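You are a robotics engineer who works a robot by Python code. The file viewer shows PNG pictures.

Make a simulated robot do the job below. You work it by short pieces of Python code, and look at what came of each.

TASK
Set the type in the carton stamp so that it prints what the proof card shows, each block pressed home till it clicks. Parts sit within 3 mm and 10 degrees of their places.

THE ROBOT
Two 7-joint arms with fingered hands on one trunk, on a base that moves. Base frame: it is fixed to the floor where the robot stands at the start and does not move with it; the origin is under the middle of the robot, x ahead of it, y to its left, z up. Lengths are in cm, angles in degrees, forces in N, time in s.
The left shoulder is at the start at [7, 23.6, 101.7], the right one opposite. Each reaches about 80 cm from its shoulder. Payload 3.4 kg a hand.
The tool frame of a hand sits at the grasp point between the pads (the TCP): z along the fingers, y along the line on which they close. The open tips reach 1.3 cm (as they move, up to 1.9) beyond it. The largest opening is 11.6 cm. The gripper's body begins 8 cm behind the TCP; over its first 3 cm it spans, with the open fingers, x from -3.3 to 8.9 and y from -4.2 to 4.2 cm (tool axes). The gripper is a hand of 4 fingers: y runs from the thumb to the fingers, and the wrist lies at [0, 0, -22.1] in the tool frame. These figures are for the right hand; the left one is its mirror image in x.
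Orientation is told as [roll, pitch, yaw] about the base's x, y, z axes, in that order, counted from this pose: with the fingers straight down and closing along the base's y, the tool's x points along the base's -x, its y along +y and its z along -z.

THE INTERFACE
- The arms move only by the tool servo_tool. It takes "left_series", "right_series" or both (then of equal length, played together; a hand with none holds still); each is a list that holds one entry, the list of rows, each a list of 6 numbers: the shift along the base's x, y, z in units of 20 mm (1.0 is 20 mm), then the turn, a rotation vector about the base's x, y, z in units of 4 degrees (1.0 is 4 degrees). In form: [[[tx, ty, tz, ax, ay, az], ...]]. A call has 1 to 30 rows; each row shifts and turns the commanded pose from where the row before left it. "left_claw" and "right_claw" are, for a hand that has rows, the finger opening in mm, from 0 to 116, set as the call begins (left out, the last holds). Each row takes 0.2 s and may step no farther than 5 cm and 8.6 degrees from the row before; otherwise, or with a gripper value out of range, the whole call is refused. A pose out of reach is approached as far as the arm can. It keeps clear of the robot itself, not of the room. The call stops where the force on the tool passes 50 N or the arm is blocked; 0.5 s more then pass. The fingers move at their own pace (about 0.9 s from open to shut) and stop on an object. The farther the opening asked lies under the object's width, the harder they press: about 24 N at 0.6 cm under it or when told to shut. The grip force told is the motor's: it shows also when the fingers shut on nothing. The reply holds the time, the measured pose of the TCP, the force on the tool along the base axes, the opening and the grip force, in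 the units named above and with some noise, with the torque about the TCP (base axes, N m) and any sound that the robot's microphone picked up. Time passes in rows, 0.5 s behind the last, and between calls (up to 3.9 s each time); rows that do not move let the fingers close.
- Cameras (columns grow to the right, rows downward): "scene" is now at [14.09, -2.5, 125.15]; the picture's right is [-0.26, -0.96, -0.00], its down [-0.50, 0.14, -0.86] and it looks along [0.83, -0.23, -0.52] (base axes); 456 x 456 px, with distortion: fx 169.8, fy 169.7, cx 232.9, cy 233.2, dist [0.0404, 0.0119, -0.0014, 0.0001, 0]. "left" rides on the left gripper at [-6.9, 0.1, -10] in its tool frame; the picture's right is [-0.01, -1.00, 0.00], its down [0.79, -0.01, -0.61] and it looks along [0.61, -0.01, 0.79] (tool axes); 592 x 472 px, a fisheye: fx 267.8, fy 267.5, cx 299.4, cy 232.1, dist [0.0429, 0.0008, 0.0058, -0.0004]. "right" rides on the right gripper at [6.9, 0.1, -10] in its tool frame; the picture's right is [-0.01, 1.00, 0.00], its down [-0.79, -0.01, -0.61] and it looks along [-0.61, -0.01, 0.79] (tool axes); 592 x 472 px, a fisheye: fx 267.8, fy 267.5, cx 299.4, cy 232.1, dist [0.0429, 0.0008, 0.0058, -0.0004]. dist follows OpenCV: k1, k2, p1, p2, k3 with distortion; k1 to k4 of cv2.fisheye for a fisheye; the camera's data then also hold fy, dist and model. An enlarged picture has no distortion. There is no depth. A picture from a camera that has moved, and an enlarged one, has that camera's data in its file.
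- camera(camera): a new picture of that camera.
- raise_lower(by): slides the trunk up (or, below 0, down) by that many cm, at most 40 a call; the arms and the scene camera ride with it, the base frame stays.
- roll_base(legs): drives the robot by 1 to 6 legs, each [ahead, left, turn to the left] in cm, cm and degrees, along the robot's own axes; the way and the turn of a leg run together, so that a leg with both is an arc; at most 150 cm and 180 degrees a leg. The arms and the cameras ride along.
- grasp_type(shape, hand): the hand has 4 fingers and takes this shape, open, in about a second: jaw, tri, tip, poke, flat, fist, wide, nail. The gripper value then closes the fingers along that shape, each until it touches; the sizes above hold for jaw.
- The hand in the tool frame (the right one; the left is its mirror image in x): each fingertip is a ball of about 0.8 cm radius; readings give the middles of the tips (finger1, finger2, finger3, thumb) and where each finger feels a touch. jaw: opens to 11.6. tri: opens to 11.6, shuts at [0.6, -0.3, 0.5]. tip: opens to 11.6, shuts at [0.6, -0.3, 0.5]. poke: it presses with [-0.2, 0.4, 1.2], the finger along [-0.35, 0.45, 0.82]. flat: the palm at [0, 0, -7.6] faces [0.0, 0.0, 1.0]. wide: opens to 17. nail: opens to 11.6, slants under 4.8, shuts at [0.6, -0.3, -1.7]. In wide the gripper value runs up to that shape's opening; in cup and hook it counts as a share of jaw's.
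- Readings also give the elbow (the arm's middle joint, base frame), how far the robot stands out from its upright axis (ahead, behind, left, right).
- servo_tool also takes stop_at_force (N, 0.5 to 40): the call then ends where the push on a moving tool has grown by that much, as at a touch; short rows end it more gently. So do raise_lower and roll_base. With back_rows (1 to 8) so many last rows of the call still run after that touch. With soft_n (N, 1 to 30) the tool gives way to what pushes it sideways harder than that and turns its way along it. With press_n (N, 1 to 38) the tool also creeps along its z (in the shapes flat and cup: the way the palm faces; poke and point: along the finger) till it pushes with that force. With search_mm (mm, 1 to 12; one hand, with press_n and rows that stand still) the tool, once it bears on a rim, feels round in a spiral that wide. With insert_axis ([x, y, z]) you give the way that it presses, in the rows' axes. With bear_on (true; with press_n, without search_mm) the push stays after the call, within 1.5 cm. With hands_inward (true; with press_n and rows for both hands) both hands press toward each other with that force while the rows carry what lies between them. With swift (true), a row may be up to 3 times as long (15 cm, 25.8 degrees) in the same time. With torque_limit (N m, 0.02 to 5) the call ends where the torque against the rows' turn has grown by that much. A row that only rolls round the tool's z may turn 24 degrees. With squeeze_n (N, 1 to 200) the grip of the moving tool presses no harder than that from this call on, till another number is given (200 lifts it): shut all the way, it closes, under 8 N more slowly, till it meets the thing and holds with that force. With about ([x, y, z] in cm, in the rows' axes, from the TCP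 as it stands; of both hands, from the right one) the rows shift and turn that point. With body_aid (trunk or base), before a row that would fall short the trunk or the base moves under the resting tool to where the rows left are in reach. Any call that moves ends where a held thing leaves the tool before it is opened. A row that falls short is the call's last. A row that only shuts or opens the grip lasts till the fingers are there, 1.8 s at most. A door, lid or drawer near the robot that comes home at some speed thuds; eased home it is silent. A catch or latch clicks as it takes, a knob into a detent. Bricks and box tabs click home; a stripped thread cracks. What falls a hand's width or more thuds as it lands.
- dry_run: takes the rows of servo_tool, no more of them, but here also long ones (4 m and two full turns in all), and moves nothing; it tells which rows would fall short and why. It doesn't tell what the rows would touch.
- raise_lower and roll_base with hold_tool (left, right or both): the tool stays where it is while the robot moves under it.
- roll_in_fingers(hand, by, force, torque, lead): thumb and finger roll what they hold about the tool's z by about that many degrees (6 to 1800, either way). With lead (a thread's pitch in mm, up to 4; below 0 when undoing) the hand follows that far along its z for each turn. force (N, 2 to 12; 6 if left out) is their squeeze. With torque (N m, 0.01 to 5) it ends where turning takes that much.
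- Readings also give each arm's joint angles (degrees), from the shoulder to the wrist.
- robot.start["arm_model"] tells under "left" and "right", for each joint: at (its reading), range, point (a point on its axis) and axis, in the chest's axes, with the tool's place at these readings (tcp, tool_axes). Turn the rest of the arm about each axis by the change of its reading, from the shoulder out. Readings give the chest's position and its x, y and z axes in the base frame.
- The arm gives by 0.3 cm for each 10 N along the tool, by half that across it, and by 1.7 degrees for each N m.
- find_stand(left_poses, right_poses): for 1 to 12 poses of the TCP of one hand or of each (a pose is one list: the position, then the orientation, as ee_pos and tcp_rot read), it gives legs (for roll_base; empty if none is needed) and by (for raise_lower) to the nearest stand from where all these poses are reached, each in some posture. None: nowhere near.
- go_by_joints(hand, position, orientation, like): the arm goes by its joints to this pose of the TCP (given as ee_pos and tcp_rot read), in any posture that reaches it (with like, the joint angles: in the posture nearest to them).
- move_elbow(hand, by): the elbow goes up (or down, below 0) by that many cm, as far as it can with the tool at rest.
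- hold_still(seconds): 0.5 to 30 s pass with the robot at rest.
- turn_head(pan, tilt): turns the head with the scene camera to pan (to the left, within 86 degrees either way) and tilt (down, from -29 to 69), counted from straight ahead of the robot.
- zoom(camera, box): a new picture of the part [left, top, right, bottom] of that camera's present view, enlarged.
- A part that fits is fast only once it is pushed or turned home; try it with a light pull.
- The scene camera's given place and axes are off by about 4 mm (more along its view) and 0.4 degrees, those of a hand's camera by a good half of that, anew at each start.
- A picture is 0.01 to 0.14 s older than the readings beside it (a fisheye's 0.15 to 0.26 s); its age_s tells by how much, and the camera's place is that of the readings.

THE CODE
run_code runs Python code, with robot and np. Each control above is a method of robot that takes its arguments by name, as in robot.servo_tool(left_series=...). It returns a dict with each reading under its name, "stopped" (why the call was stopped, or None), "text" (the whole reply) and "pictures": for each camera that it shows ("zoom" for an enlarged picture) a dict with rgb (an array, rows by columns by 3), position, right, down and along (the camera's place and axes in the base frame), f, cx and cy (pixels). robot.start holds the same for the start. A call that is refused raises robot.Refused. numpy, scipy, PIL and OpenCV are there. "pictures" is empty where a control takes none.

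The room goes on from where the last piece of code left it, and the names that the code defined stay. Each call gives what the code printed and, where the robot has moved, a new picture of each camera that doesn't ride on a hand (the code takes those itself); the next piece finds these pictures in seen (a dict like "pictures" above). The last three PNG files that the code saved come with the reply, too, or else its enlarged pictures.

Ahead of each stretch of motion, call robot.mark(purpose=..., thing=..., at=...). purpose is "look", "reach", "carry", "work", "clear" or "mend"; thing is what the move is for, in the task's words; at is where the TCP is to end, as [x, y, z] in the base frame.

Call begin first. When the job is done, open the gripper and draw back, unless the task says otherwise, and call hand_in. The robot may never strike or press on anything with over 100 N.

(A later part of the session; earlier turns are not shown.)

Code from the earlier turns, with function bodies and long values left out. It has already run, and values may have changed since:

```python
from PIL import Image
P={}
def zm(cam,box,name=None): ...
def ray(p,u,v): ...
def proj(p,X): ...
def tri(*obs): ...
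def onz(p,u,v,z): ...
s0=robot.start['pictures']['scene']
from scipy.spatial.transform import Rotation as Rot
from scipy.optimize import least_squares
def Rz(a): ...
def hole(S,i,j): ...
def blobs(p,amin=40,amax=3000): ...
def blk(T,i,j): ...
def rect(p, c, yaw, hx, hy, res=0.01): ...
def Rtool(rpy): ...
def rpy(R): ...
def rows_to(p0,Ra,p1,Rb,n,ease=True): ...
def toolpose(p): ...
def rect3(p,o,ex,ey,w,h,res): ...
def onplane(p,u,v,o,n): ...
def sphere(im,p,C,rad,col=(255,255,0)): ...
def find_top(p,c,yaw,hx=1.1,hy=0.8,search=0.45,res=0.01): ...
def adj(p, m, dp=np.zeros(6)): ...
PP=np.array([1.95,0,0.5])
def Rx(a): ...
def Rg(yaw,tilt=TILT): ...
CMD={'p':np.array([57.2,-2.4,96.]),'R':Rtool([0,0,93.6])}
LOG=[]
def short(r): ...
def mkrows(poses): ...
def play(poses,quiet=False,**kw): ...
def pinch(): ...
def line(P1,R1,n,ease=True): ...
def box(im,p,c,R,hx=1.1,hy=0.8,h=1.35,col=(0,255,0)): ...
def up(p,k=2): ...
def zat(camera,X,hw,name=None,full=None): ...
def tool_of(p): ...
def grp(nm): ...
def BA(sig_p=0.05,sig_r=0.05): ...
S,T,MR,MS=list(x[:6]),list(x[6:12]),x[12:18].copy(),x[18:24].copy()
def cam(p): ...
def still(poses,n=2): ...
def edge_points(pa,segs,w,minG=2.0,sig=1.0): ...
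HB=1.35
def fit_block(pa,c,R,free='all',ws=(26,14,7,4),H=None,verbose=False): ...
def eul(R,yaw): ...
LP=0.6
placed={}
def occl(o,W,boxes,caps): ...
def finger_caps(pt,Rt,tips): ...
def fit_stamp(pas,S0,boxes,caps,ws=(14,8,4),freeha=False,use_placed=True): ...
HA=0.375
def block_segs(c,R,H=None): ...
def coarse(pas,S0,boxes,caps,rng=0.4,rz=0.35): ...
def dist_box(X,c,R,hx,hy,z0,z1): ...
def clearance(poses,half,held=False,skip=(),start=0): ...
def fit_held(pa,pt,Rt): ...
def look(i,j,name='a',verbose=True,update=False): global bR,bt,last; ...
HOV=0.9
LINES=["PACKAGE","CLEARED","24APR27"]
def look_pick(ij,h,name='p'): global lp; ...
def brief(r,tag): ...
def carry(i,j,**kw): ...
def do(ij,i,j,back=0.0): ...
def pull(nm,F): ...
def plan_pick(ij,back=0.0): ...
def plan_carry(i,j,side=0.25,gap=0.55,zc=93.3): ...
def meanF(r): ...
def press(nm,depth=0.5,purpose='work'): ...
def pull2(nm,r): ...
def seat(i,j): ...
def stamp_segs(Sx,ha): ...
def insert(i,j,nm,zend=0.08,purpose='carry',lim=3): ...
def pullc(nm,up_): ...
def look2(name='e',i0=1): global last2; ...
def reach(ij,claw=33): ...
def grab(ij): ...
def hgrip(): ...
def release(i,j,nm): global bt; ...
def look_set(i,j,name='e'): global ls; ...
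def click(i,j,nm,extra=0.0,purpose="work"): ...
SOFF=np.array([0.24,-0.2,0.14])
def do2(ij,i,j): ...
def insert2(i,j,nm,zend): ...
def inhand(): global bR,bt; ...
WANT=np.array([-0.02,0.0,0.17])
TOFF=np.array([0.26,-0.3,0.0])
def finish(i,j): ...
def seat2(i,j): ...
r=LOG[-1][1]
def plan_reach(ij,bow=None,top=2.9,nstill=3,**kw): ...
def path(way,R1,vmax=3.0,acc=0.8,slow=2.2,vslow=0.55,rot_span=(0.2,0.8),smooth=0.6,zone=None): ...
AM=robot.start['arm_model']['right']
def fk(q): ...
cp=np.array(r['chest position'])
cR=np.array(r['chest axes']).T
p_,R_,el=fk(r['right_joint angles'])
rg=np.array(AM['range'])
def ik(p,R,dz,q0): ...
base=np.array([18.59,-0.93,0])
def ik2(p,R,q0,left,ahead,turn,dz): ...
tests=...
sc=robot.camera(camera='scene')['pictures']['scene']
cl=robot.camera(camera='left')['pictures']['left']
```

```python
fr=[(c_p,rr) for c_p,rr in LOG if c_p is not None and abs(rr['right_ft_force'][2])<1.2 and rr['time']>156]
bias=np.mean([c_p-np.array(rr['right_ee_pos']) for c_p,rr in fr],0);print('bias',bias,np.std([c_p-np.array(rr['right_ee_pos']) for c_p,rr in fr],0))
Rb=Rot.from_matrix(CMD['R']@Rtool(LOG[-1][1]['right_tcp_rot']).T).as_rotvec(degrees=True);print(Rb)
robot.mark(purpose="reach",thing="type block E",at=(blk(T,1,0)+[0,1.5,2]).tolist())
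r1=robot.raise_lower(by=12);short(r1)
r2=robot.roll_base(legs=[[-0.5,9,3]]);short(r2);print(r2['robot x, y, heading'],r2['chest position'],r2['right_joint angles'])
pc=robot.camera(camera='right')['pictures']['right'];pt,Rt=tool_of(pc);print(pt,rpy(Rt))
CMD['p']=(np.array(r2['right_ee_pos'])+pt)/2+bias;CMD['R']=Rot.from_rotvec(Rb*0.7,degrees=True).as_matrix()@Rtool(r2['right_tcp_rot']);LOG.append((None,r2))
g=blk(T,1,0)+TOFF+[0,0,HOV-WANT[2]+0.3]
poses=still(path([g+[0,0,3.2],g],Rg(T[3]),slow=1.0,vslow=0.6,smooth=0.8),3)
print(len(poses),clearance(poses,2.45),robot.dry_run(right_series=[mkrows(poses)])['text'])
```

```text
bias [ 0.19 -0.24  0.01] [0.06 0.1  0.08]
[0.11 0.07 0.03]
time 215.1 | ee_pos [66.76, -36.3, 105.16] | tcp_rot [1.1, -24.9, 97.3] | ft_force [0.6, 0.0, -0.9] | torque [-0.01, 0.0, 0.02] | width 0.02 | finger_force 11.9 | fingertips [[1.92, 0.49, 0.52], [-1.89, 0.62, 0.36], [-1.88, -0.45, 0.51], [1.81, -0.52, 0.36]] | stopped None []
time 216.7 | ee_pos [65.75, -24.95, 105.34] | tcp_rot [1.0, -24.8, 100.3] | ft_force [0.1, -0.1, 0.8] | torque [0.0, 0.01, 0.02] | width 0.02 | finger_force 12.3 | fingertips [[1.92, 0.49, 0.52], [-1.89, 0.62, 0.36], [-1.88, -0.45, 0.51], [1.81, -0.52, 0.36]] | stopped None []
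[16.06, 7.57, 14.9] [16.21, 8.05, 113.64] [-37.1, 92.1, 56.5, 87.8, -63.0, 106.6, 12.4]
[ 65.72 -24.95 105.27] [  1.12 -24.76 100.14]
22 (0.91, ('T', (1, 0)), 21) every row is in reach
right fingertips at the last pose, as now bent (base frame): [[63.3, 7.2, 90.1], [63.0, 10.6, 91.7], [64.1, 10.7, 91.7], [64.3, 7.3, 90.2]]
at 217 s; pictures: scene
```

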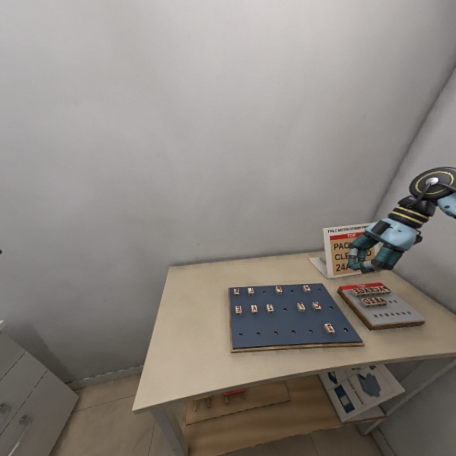

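```python
HOV=1.2
robot.mark(purpose="reach",thing="type block E",at=poses[-1][0].tolist())
r=play(poses,quiet=True,right_claw=33,squeeze_n=16);brief(r,'reach');print(r['right_joint angles'],r['right_elbow'])
look_pick((1,0),WANT[2]-HOV)
d_off=pinch()+Rz(T[3])@lp['rel']-blk(T,1,0)-np.array([0.28,-0.32,0]);print('shift of my frame',d_off)
grab((1,0));HOV=0.9
TOFF=TOFF+d_off;SOFF=SOFF+d_off
ps=plan_carry(1,4,side=0.35,gap=0.65);print(len(ps),robot.dry_run(right_series=[mkrows(ps)])['text'][:300])
```

```text
[reach] t=221.1 F=[0.6, -0.1, 0.2] w=3.33 grip=0.1 stop=None ['right_mean force: [-0.18, 0.02, 0.03]']
[-55.1, 135.3, 44.9, 111.6, -57.5, 42.8, 55.3] [50.99, -25.52, 123.58]
block-pinch [ 0.02  0.23 -1.05] ang [-0.47  0.02  0.24] [20, 13, 10, 10, 24, 3, 3, 3, 3] tray cmd [ 0.26 -0.07 -0.02]
shift of my frame [-0.02  0.25 -0.02]
[down] t=222.1 F=[0.7, 0.8, -0.1] w=3.33 grip=0.0 stop=None []
[close] t=223.8 F=[0.0, -0.4, 0.3] w=1.71 grip=9.1 stop=None ['right_mean force: [-0.15, -0.11, 0.03]', 'right_touch: [[1.95, 1.16, 0.42], -, -, [1.81, -1.0, 0.4]]']
in hand [1.86 0.07 0.19] ang [-0.63 -1.37 -0.19] [20, 14, 10, 10, 0, 2, 0, 2, 0] 0.35
h 0.26
27 every row is in reach
right fingertips at the last pose, as now bent (base frame): [[65.6, -39.8, 91.4], [66.1, -36.4, 93.3], [67.3, -36.3, 93.4], [68.8, -39.3, 91.4]]
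at 224 s; pictures: scene, p.png
```

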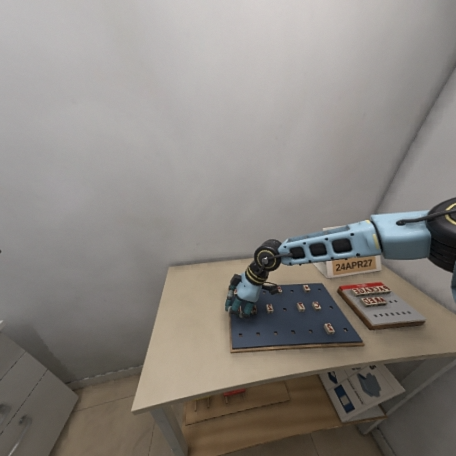

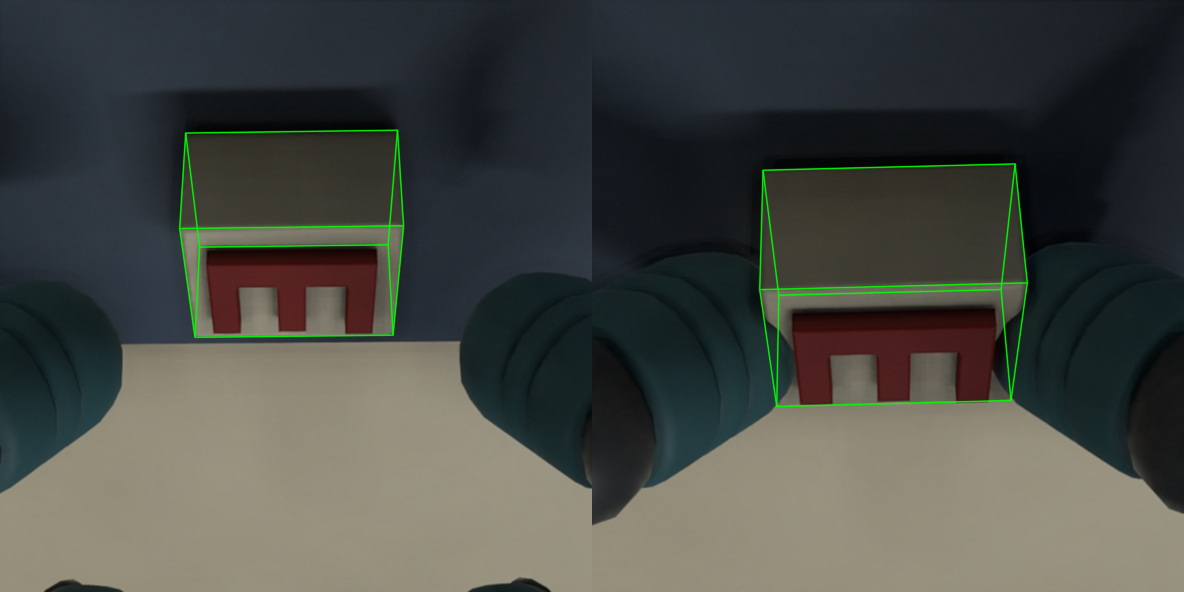

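```python
SOFF=np.array([0.2,-0.08,0.12])
def carry(i,j,side=0.25,**kw):
    nm="type block "+LINES[i][6-j];poses=plan_carry(i,j,side=side if j else 0,**kw);cl_=clearance(poses,1.75,held=True);assert cl_[0]>0.2,cl_
    dr=robot.dry_run(right_series=[mkrows(poses)])['text'];assert dr.startswith('every row'),dr
    robot.mark(purpose="carry",thing=nm,at=poses[-1][0].tolist())
    r=play(poses,quiet=True);brief(r,'carry');print(r['right_joint angles']);assert not r['stopped']
    look(i,j,'h',update=True)
carry(1,4,side=0.3);print('h',hgrip())
seat2(1,4)
```

```text
[carry] t=230.7 F=[0.6, 0.4, -0.4] w=1.71 grip=8.2 stop=None ['right_mean force: [-0.16, -0.05, -0.13]', 'right_touch: [[1.84, 1.12, 0.52], -, -, [1.86, -1.2, 0.58]]']
[-34.5, 90.3, 32.1, 63.8, -64.7, 95.8, -18.1]
in hand [1.89 0.   0.24] foot-hole [ 0.01 -0.23  1.08] ang [-0.62  0.23 -0.75] [15, 11, 8, 6, 16, 3, 0, 3, 0] | stamp cmd [ 0.26 -0.17  0.13] 160 143 0.31 [0.003, 0.005, 0.009] yaw 0.014
h 0.20262575780092587
[insert] t=232.4 F=[-0.2, 0.3, 2.0] w=1.59 grip=6.0 stop=None ['right_touch: [[1.91, 1.13, 0.42], -, -, [1.88, -1.14, 0.34]]']
in hand [1.88 0.   0.21] foot-hole [ 0.05 -0.02  0.47] ang [ 1.76  0.89 -0.7 ] [20, 10, 10, 10, 23, 3, 0, 2, 1] | stamp cmd [ 0.18 -0.13  0.05] 142 131 0.32 [0.005, 0.005, 0.011] yaw 0.009
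[release] t=235.0 F=[-0.2, 0.0, 0.1] w=2.32 grip=0.1 stop=None []
resting foot-hole [-0.02  0.05  0.11] ang [-0.64  0.1  -2.12] [20, 11, 10, 10, 24, 0, 0, 0, 0] | tips over top [-0.02 -0.1   1.76] 159 0.34 yaw 0.001
[click] t=237.3 F=[0.3, -1.2, 0.5] w=0.08 grip=5.1 stop=None ['right_touch: [[2.32, 0.86, 1.39], -, -, [2.15, -1.04, 1.4]]']
Traceback (most recent call last):
  File "code70", line 9, in <module>
    seat2(1,4)
    ~~~~~^^^^^
  File "code61", line 12, in seat2
    finish(i,j)
    ~~~~~~^^^^^
  File "code61", line 6, in finish
    r=click(i,j,nm);assert 'snap' in r['text'] and 'pop' not in r['text'] and not r['stopped'],'no click'
                           ^^^^^^^^^^^^^^^^^^^^^^^^^^^^^^^^^^^^^^^^^^^^^^^^^^^^^^^^^^^^^^^^^^^
AssertionError: no click
at 237 s; pictures: scene, h.png, e.png
```

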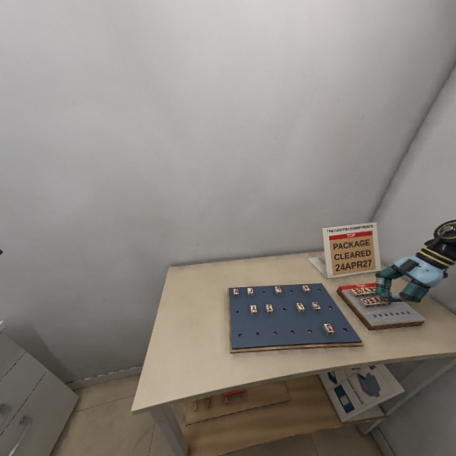

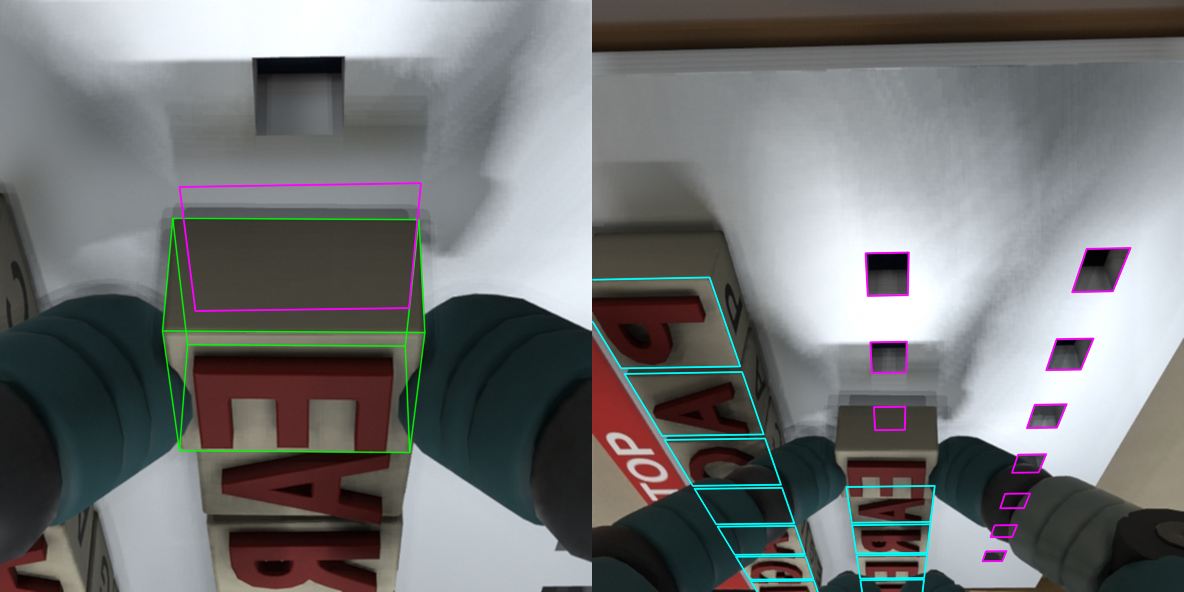

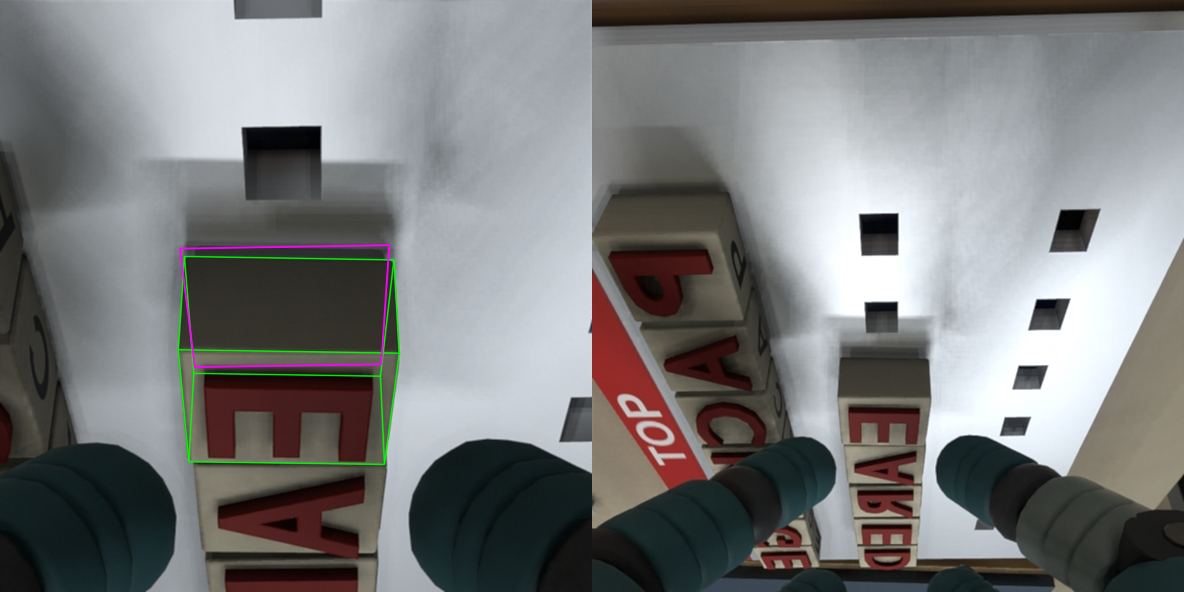

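```python
r=LOG[-1][1];short(r)
try: look_set(1,4)
except Exception as ex: print(ex)
p=zm('right',[255,115,345,205],'b')
zat('scene',hole(S,1,4)+[0,0,1],16,'s13');Image.fromarray(up(P['s13'],1.6)['rgb']).save('c.png')
```

```text
time 237.3 | ee_pos [66.89, -37.8, 93.11] | tcp_rot [-0.2, -25.3, 97.9] | ft_force [0.3, -1.2, 0.5] | torque [0.04, 0.02, 0.0] | width 0.08 | finger_force 5.1 | fingertips [[1.91, 0.8, 0.5], [-1.84, 0.56, 0.36], [-1.89, -0.59, 0.42], [1.96, -0.92, 0.47]] | stopped None ['right_touch: [[2.32, 0.86, 1.39], -, -, [2.15, -1.04, 1.4]]']
resting foot-hole [-0.07  0.11  0.36] ang [-2.56 -0.03  1.19] [8, 0, 10, 8, 1, 0, 0, 0, 0] | tips over top [-0.11  0.21  1.62] 136 0.31 yaw 0.119
at 237 s; pictures: e.png, b.png, c.png
```

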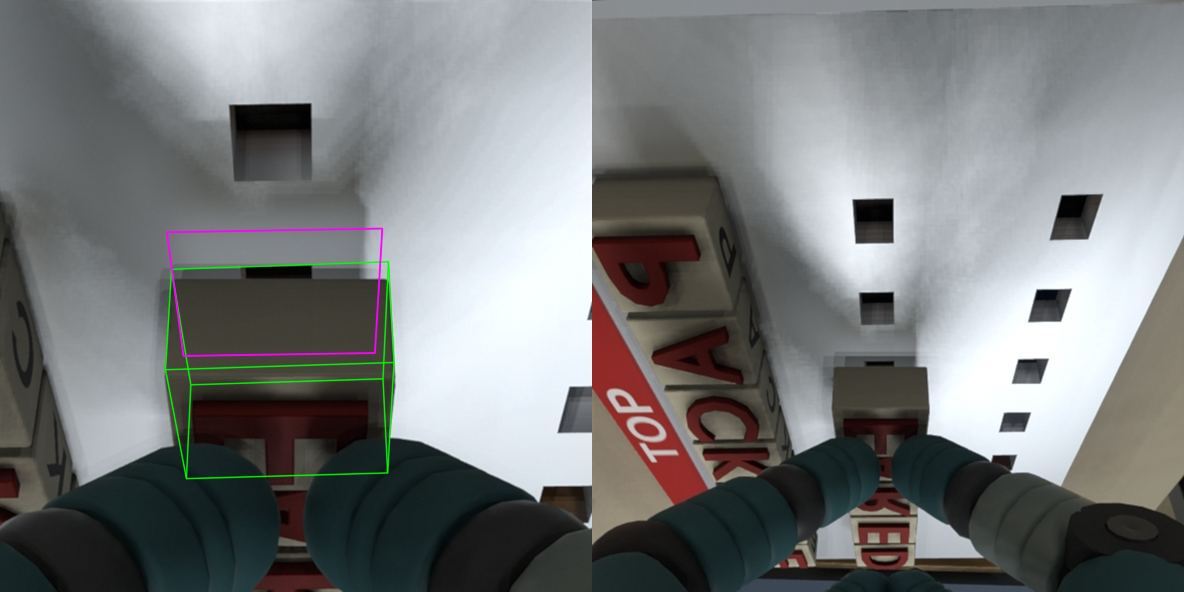

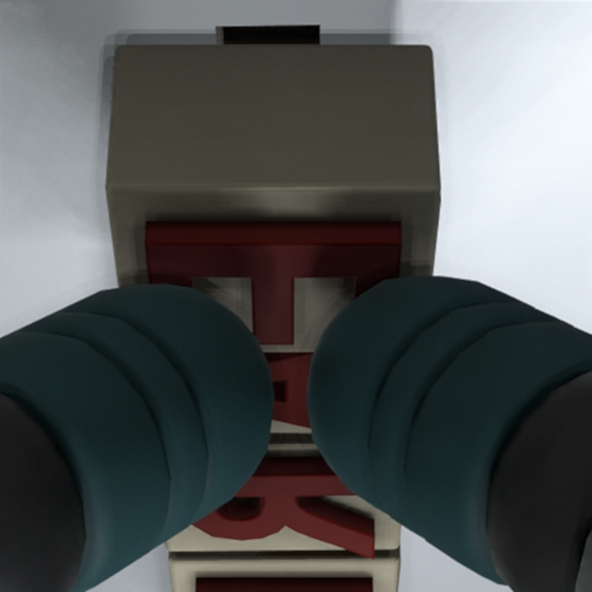

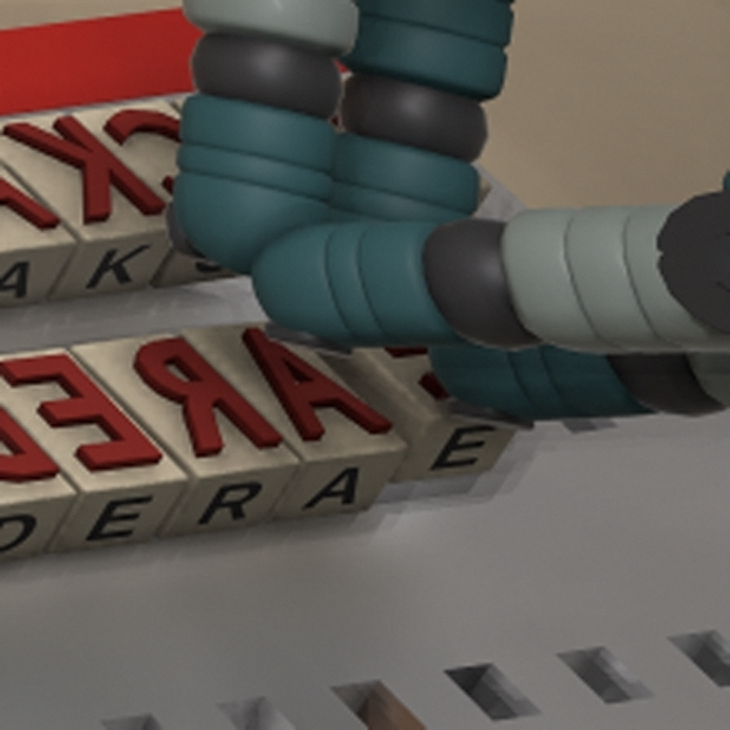

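```python
Hf,Rs=ls['Hf'],ls['Rs'];pb=cam(P['b'])
def segs_nail(c,R,H=None):
    return _bs(c,R,H)[:4]+[(c+R@np.array([sx,-.72,0]),c+R@np.array([sx,-.3,0]),4,0,c) for sx in(1.1,-1.1)]
_bs=block_segs;block_segs=segs_nail
for dz,dy in((0.5,0.1),(0.6,0.05),(0.45,0.2)):
    c_,R_,H_,inf=fit_block(pb,Hf(1,4)+Rs@[-0.08,dy,HB+dz],Rs,ws=(16,8,4))
    print(Rs.T@(c_-R_[:,2]*HB-Hf(1,4)),'peg tip',Rs.T@(c_-R_[:,2]*(HB+LP)-Hf(1,4)),Rot.from_matrix(Rs.T@R_).as_rotvec(degrees=True),inf,'in tool',ls['Rt'].T@(c_-ls['pt']))
block_segs=_bs
q=up(pb,1.6);im=q['rgb'];box(im,q,c_,R_);box(im,q,Hf(1,4),Rs,HA,HA,0,(255,0,255));box(im,q,c_-R_[:,2]*HB,R_,.32,.32,LP,(0,255,255));Image.fromarray(im).save('a.png')
print('cmd-implied stamp',CMD['p']-(ls['pt']-Hf(1,3))-np.array(S[:3]))
```

```text
[-0.05  0.07  0.46] peg tip [-0.05  0.03 -0.14] [-4.39  0.13 -0.94] {'n': 49, 'good': 43, 'per': [13, 9, 10, 9, 2, 0, 0, 0, 0], 'rms': 0.51} in tool [ 2.43 -0.13  1.46]
[-0.05  0.07  0.46] peg tip [-0.05  0.03 -0.14] [-4.39  0.13 -0.94] {'n': 49, 'good': 43, 'per': [13, 9, 10, 9, 2, 0, 0, 0, 0], 'rms': 0.51} in tool [ 2.43 -0.13  1.46]
[-0.05  0.07  0.46] peg tip [-0.05  0.03 -0.14] [-4.39  0.1  -0.98] {'n': 49, 'good': 43, 'per': [13, 9, 10, 9, 2, 0, 0, 0, 0], 'rms': 0.51} in tool [ 2.43 -0.13  1.46]
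cmd-implied stamp [ 0.32 -0.21  0.13]
at 237 s; pictures: a.png
```

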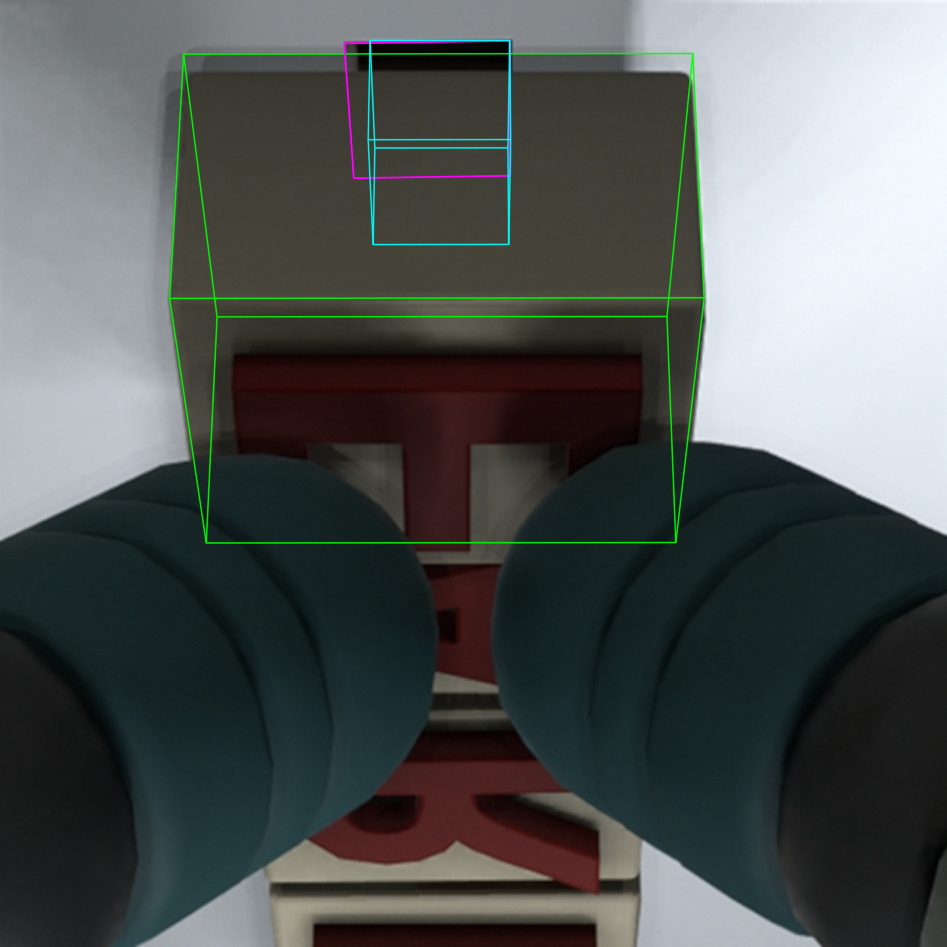

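```python
pts=[((1.1,-.8,-HB),(183,72)),((-1.1,-.8,-HB),(692,72)),((1.1,-.8,0),(170,298)),((-1.1,-.8,0),(705,298))]
def f(x_):
    R=Rs@Rot.from_rotvec(x_[3:],degrees=True).as_matrix();c=Hf(1,4)+Rs@x_[:3]
    return np.r_[np.concatenate([proj(q,c+R@np.array(a))[0]-b for a,b in pts]),proj(q,c+R@np.array([0,.8,0]))[0][1]-563]
s=least_squares(f,[0,0,1.9,0,0,0]);R_=Rs@Rot.from_rotvec(s.x[3:],degrees=True).as_matrix();c_=Hf(1,4)+Rs@s.x[:3]
print(s.x,s.fun,'foot',Rs.T@(c_-R_[:,2]*HB-Hf(1,4)),'peg',Rs.T@(c_-R_[:,2]*(HB+LP)-Hf(1,4)),'in tool',ls['Rt'].T@(c_-ls['pt']))
```

```text
[-0.05  0.15  1.89 -0.24 -0.22 -1.3 ] [ 1.1  -0.33 -1.09 -0.18 -0.66  0.19  0.65  0.04  0.28] foot [-0.04  0.15  0.54] peg [-0.04  0.15 -0.06] in tool [ 2.41 -0.13  1.37]
at 237 s; pictures: none, as the robot has not moved
```

```python
dxy=Rs@np.array([0.04,-0.14,0])
poses=still([(CMD['p']+dxy*k+[0,0,-z],CMD['R']) for k,z in((1,-0.02),(1,0.12),(1,0.3),(1,0.46))],2)
robot.mark(purpose="mend",thing="type block E",at=poses[-1][0].tolist())
r=play(poses,quiet=True,stop_at_force=3);brief(r,'lower');look_set(1,4);
```

```text
[lower] t=239.1 F=[-1.3, 1.1, 2.0] w=0.16 grip=11.9 stop=None ['right_mean force: [-1.21, 0.69, 1.13]', 'right_touch: [[2.22, 1.0, 1.41], -, -, [2.16, -0.85, 1.32]]']
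resting foot-hole [ 0.04 -0.    0.12] ang [ 4.71  0.81 -0.18] [13, 10, 10, 10, 4, 0, 0, 0, 0] | tips over top [ 0.01 -0.04  1.17] 165 0.36 yaw -0.019
at 239 s; pictures: scene, e.png
```

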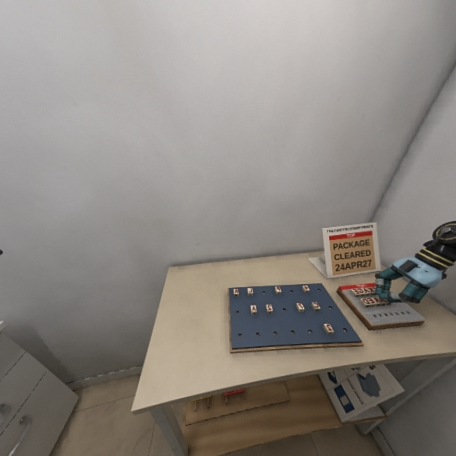

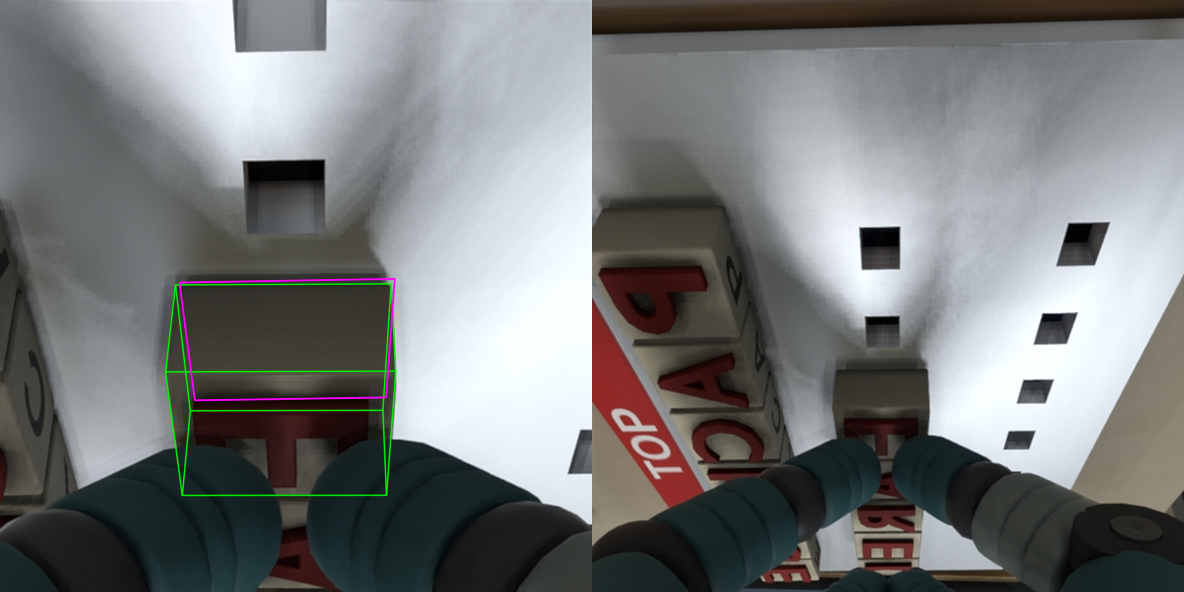

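```python
dxy=Rs@np.array([-0.03,0.08,0])
poses=still([(CMD['p']+dxy+[0,0,-z],CMD['R']) for z in(0.08,0.25,0.45)],3)
robot.mark(purpose="mend",thing="type block E",at=poses[-1][0].tolist())
r=play(poses,quiet=True,stop_at_force=16);brief(r,'press');look_set(1,4);
```

```text
[press] t=240.5 F=[-2.1, -0.2, 6.8] w=0.24 grip=12.2 stop=None ['right_mean force: [-1.55, 0.23, 6.92]', 'right_touch: [[2.09, 1.03, 1.35], -, -, [2.21, -0.98, 1.34]]', 'heard: snap']
resting foot-hole [ 0.02 -0.03  0.08] ang [2.77 4.4  1.3 ] [18, 8, 8, 10, 0, 0, 0, 0, 0] | tips over top [0.07 0.39 0.62] 101 0.4 yaw -0.843
at 241 s; pictures: scene, e.png
```

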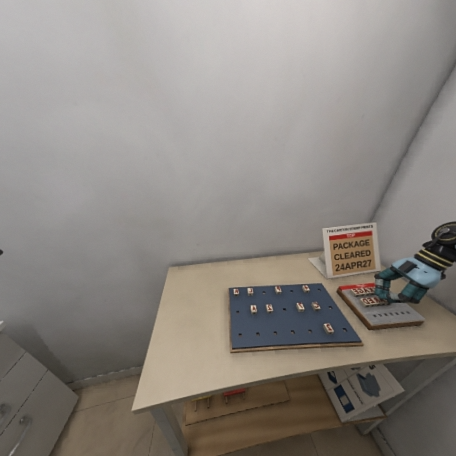

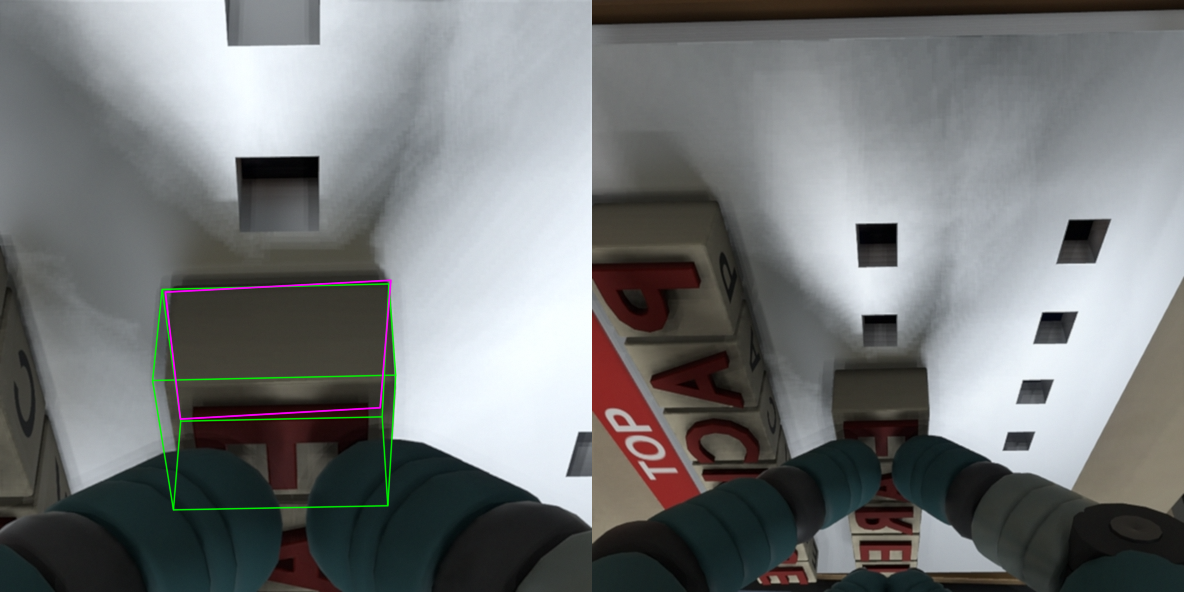

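```python
poses=[(CMD['p']+[0,0,z],CMD['R']) for z in(0.25,0.27,0.35,0.8,1.2)]
robot.mark(purpose="clear",thing="type block E",at=poses[-1][0].tolist())
r=play(poses,quiet=True,right_claw=23);brief(r,'off');look_set(1,4)
assert 'pop' not in r['text'];placed[(1,4)]='E'
def click(i,j,nm,extra=0.0,purpose="work"):
    o=ls['over'];dxy=ls['Rs']@[-o[0],-o[1],0];h=o[2]+0.04;d=h-0.88+extra
    robot.mark(purpose=purpose,thing="type block "+nm,at=(CMD['p']+dxy+[0,0,-d]).tolist())
    r=play([(CMD['p'],CMD['R'])],quiet=True,right_claw=0,squeeze_n=12);tp=np.array(r['right_fingertips']);gap=tp[0,1]-tp[3,1]
    print('shut at',r['time'],round(gap,2));assert gap<1.45 and 'right_touch' not in r['text'],'not shut'
    zs=[h-1.55,h-1.3,h-1.08,d,d,h-1.3,h-1.65]
    poses=[(CMD['p']+dxy+[0,0,-z],CMD['R']) for z in zs]
    r=play(poses,quiet=True,stop_at_force=18);brief(r,'click');return r
```

```text
[off] t=241.9 F=[-0.2, -0.1, 0.1] w=2.28 grip=0.1 stop=None []
resting foot-hole [-0.02  0.2  -0.14] ang [0.55 0.09 0.86] [18, 11, 0, 10, 24, 3, 3, 0, 0] | tips over top [-0.09  0.07  1.68] 124 0.34 yaw 0.062
at 242 s; pictures: scene, e.png
```

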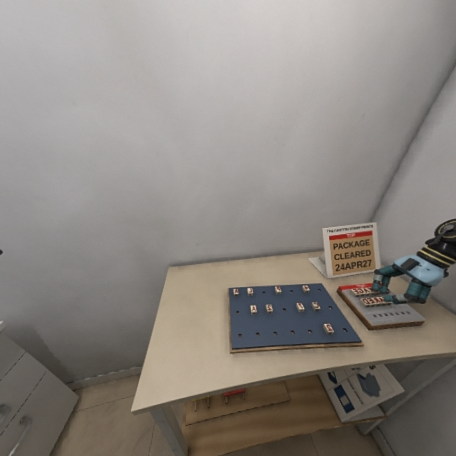

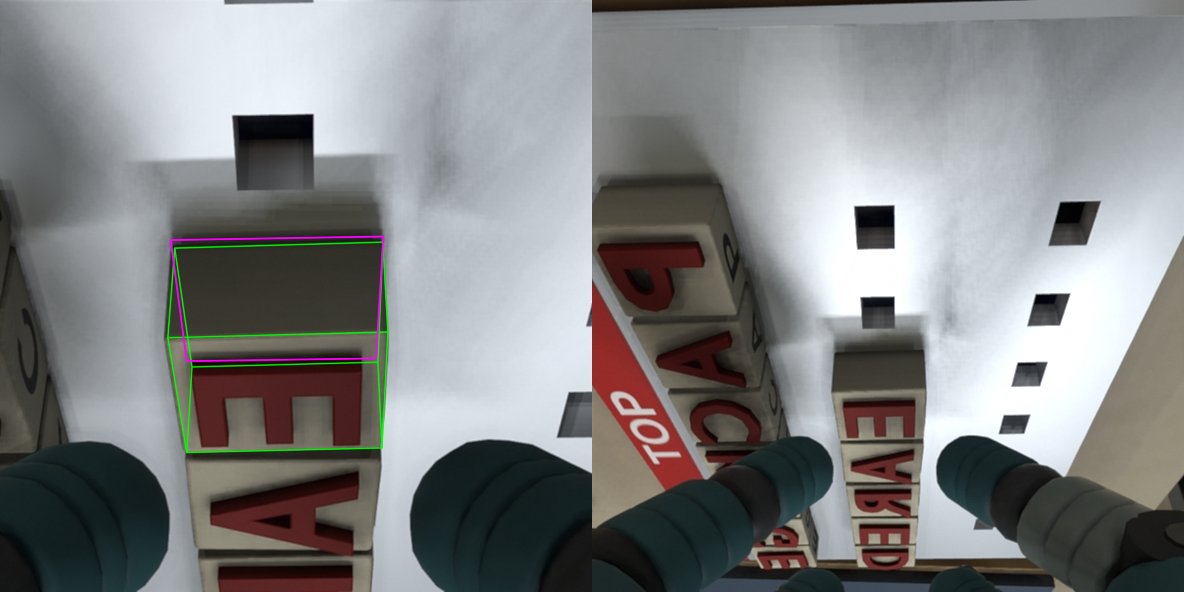

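```python
SOFF=np.array([0.24,-0.17,0.12]);TOFF=np.array([0.26,-0.12,-0.01]);coarse.__defaults__=(0.4,0.49)
WANT=np.array([-0.02,0.0,0.15])
do2((0,1),1,5)
```

```text
== L (0, 1) -> (1, 5)
[reach] t=247.7 F=[-0.3, -0.4, -0.3] w=3.22 grip=0.1 stop=None ['right_mean force: [0.02, 0.0, -0.01]']
block-pinch [-0.09 -0.04 -0.77] ang [-0.58  0.13  0.13] [20, 14, 10, 10, 24, 3, 3, 3, 3] tray cmd [ 0.17 -0.17 -0.03]
[down] t=248.7 F=[-0.3, -0.3, -0.1] w=3.22 grip=0.1 stop=None []
[close] t=250.1 F=[1.1, 0.6, 0.2] w=1.62 grip=7.3 stop=None ['right_mean force: [0.0, -0.26, 0.12]', 'right_touch: [[1.84, 1.23, 0.43], -, -, [1.78, -0.96, 0.49]]']
in hand [1.81 0.09 0.25] ang [-0.52 -2.01 -0.64] [20, 13, 10, 10, 23, 2, 1, 1, 1] 0.28
h 0.22
[carry] t=256.9 F=[-0.2, -0.8, 0.3] w=1.66 grip=6.2 stop=None ['right_mean force: [-0.05, 0.08, 0.14]', 'right_touch: [[1.87, 1.19, 0.45], -, -, [1.89, -0.93, 0.54]]']
[-37.0, 95.0, 28.2, 56.7, -58.4, 95.0, -23.9]
in hand [1.81 0.03 0.31] foot-hole [ 0.06 -0.25  1.11] ang [0.12 0.14 0.09] [13, 9, 9, 10, 18, 2, 0, 2, 0] | stamp cmd [ 0.23 -0.16  0.1 ] 148 136 0.25 [0.005, 0.009, 0.012] yaw -0.007
h 0.17
[insert] t=258.5 F=[0.4, 0.0, 0.2] w=1.48 grip=3.2 stop=None ['right_touch: [[1.92, 1.1, 0.42], -, -, [1.84, -1.13, 0.53]]']
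in hand [1.82 0.02 0.29] foot-hole [ 0.02 -0.01  0.36] ang [0.49 0.34 0.03] [20, 9, 10, 10, 21, 2, 0, 2, 0] | stamp cmd [ 0.21 -0.17  0.08] 128 121 0.25 [0.007, 0.009, 0.013] yaw 0.025
[release] t=260.8 F=[-0.4, -0.2, 1.0] w=2.34 grip=0.1 stop=None []
resting foot-hole [-0.03  0.05  0.11] ang [-0.83  0.16 -0.96] [20, 11, 10, 10, 23, 0, 0, 0, 0] | tips over top [0.01 0.01 1.72] 139 0.31 yaw -0.041
shut at 262.5 1.04
[click] t=264.4 F=[-0.3, 0.1, -0.2] w=0.0 grip=12.3 stop=None ['heard: snap']
at 264 s; pictures: scene, p.png, h.png, e.png
```

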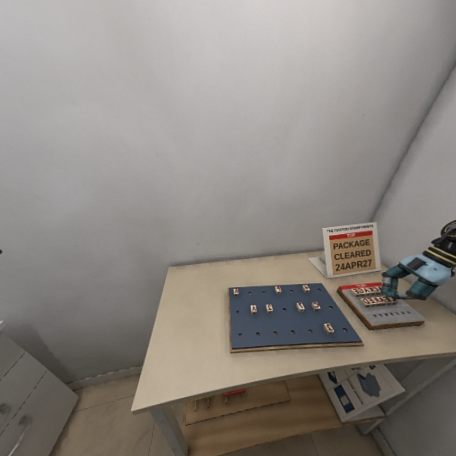

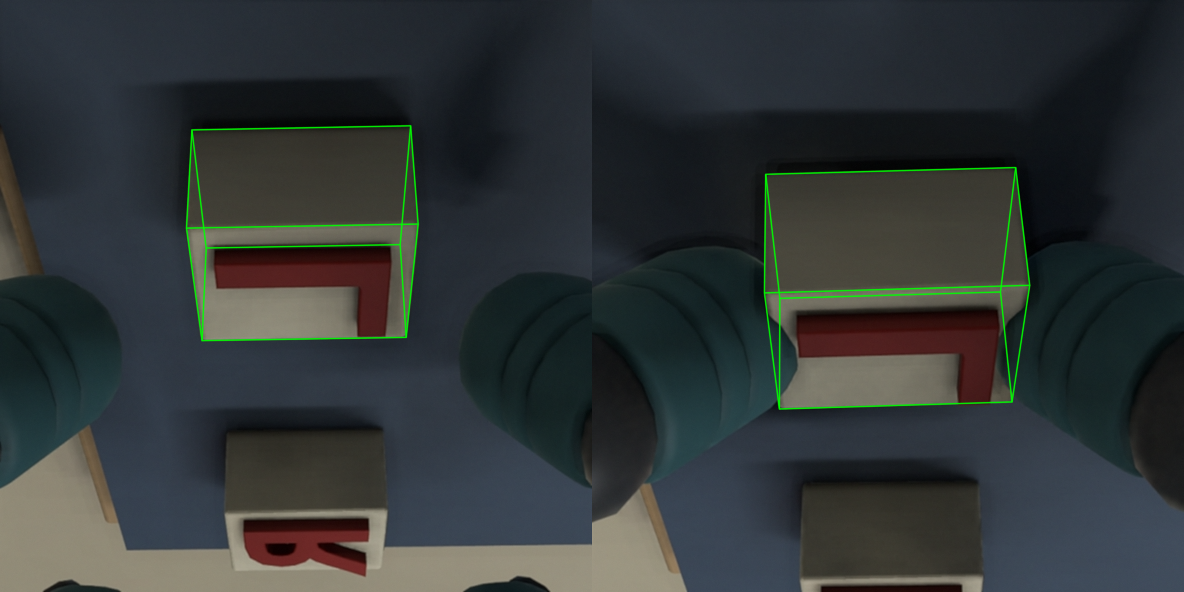

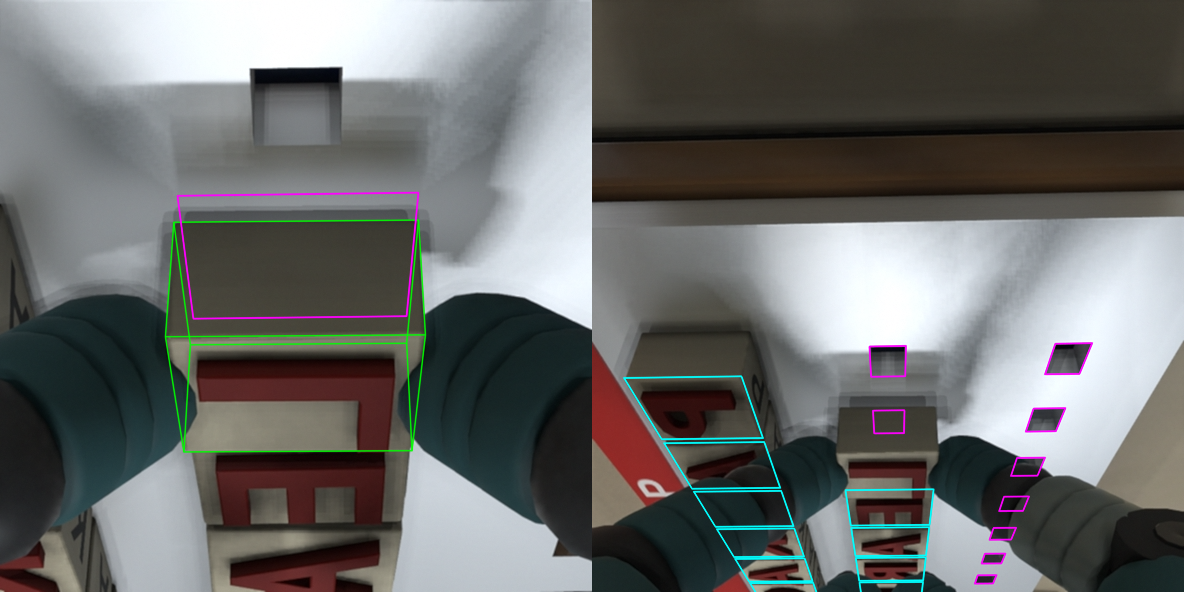

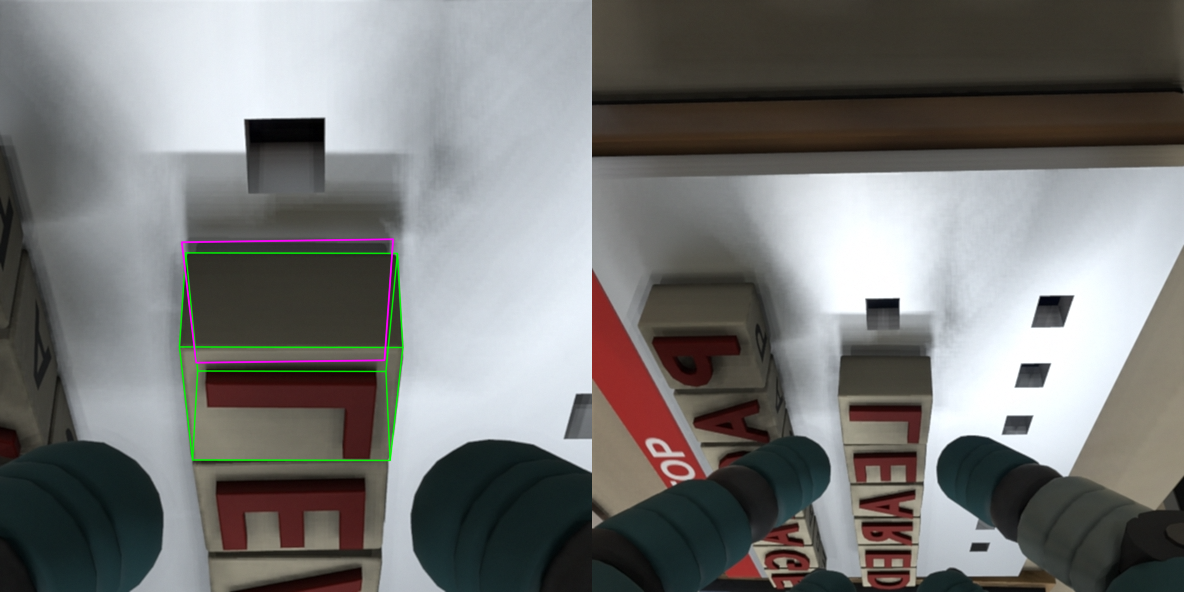

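```python
pw=cam(zm('right',[200,0,440,240]));pt,Rt=tool_of(zm('right',[240,100,360,220]))
look2('a',0);L=last2;o=L['Hf'](1,3);pw=cam(L['pw'])
sg=[(o+L['Rs']@[-5.9,y0,0],o+L['Rs']@[-5.9,y0+.8,0],4,1,o+L['Rs']@[-5,y0,0]) for y0 in np.arange(-7.5,7,1.0)]+[(o+L['Rs']@[x0,-7.82,0],o+L['Rs']@[x0+.8,-7.82,0],4,1,o+L['Rs']@[x0,-7,0]) for x0 in np.arange(-5.5,5,1.0)]
E=edge_points(pw,sg,12);W=np.array([L['Rs'].T@(onplane(pw,*e[2],o,L['Rs'][:,2])-o) for e in E]);k=np.array([e[0] for e in E])
print(np.round(W[k<15][:,0],2),np.round(W[k>=15][:,1],2))
do2((1,5),1,6)
```

```text
stamp cmd [ 0.19 -0.14  0.2 ] 132 122 0.23 yaw -0.035
[-6.02 -6.02 -6.02 -6.02 -6.02 -6.02 -6.02 -6.02 -6.02 -6.02 -6.02 -6.03 -6.03 -6.02 -6.02 -6.02 -6.02 -6.02 -6.02 -6.02 -6.02 -6.03 -6.03 -6.03 -6.03 -6.03
 -6.03 -6.03 -6.03 -6.03 -6.03 -6.02 -6.02 -6.02 -6.02 -6.02 -6.36 -6.2  -6.14 -6.14 -6.2  -6.26 -6.3  -6.35 -6.4  -6.39 -6.41] [-7.82 -7.82 -7.82 -7.82 -7.82 -7.82 -7.82 -7.82 -7.82 -7.82 -7.82 -7.82 -7.82 -7.82 -7.82 -7.82 -7.82 -7.82 -7.82 -7.82 -7.82 -7.82 -7.82 -7.82 -7.82 -7.82
 -7.82 -7.82 -7.82 -7.82 -7.82 -7.82 -7.82 -7.82 -7.82 -7.82 -7.82]
== C (1, 5) -> (1, 6)
[reach] t=268.8 F=[-0.5, -0.3, -0.1] w=3.21 grip=0.0 stop=None ['right_mean force: [-0.03, 0.01, 0.04]']
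block-pinch [-0.03 -0.09 -0.68] ang [-0.57  0.13  0.27] [20, 11, 10, 9, 17, 3, 3, 3, 3] tray cmd [ 0.23 -0.21  0.06]
[down] t=269.6 F=[0.2, 0.5, 0.5] w=3.21 grip=0.1 stop=None []
[close] t=271.1 F=[0.0, 0.1, 0.0] w=1.62 grip=8.4 stop=None ['right_mean force: [-0.2, 0.06, -0.11]', 'right_touch: [[1.97, 1.19, 0.34], -, -, [1.92, -0.97, 0.47]]']
in hand [1.81 0.07 0.31] ang [-0.75 -1.34 -0.63] [20, 10, 10, 10, 15, 1, 0, 1, 0] 0.34
h 0.17
[carry] t=276.6 F=[0.4, -0.4, -0.3] w=1.64 grip=4.4 stop=None ['right_mean force: [0.22, 0.02, -0.1]', 'right_touch: [[1.87, 1.04, 0.53], -, -, [1.79, -1.13, 0.53]]']
[-42.6, 99.8, 26.1, 49.2, -51.2, 94.8, -30.0]
in hand [1.81 0.04 0.44] foot-hole [-0.04 -0.14  1.12] ang [0.26 1.08 1.73] [7, 14, 10, 10, 5, 2, 2, 2, 1] | stamp cmd [ 0.26 -0.22  0.02] 111 108 0.27 [0.012, 0.028, 0.027] yaw 0.115
h 0.05
[insert] t=278.2 F=[-0.1, 0.1, 1.0] w=1.48 grip=8.3 stop=stopped in row 5 (right hand): the force on the tool changed by as much as was asked; the commanded pose now lies on the row's line, as far along as the tool got ['right_touch: [[1.88, 1.21, 0.37], -, -, [1.86, -1.03, 0.49]]']
in hand [1.78 0.05 0.33] foot-hole [ 0.04 -0.08  0.58] ang [-1.66 -0.23 -1.17] [17, 8, 10, 10, 14, 1, 0, 1, 0] | stamp cmd [ 0.05 -0.01  0.21] 99 96 0.26 [0.012, 0.027, 0.025] yaw 0.154
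Traceback (most recent call last):
  File "code78", line 6, in <module>
    do2((1,5),1,6)
    ~~~^^^^^^^^^^^
  File "code59", line 14, in do2
    print('==',TRAY[ij],ij,'->',(i,j));reach(ij);grab(ij);carry(i,j);print('h',round(hgrip(),2));seat2(i,j)
                                                                                                 ~~~~~^^^^^
  File "code61", line 11, in seat2
    r=insert2(i,j,nm,float(np.clip(hgrip()+0.15,0.29,0.37)));look(i,j,'h');assert not r['stopped']
                                                                                  ^^^^^^^^^^^^^^^^
AssertionError
at 278 s; pictures: scene, a.png, p.png, h.png
```

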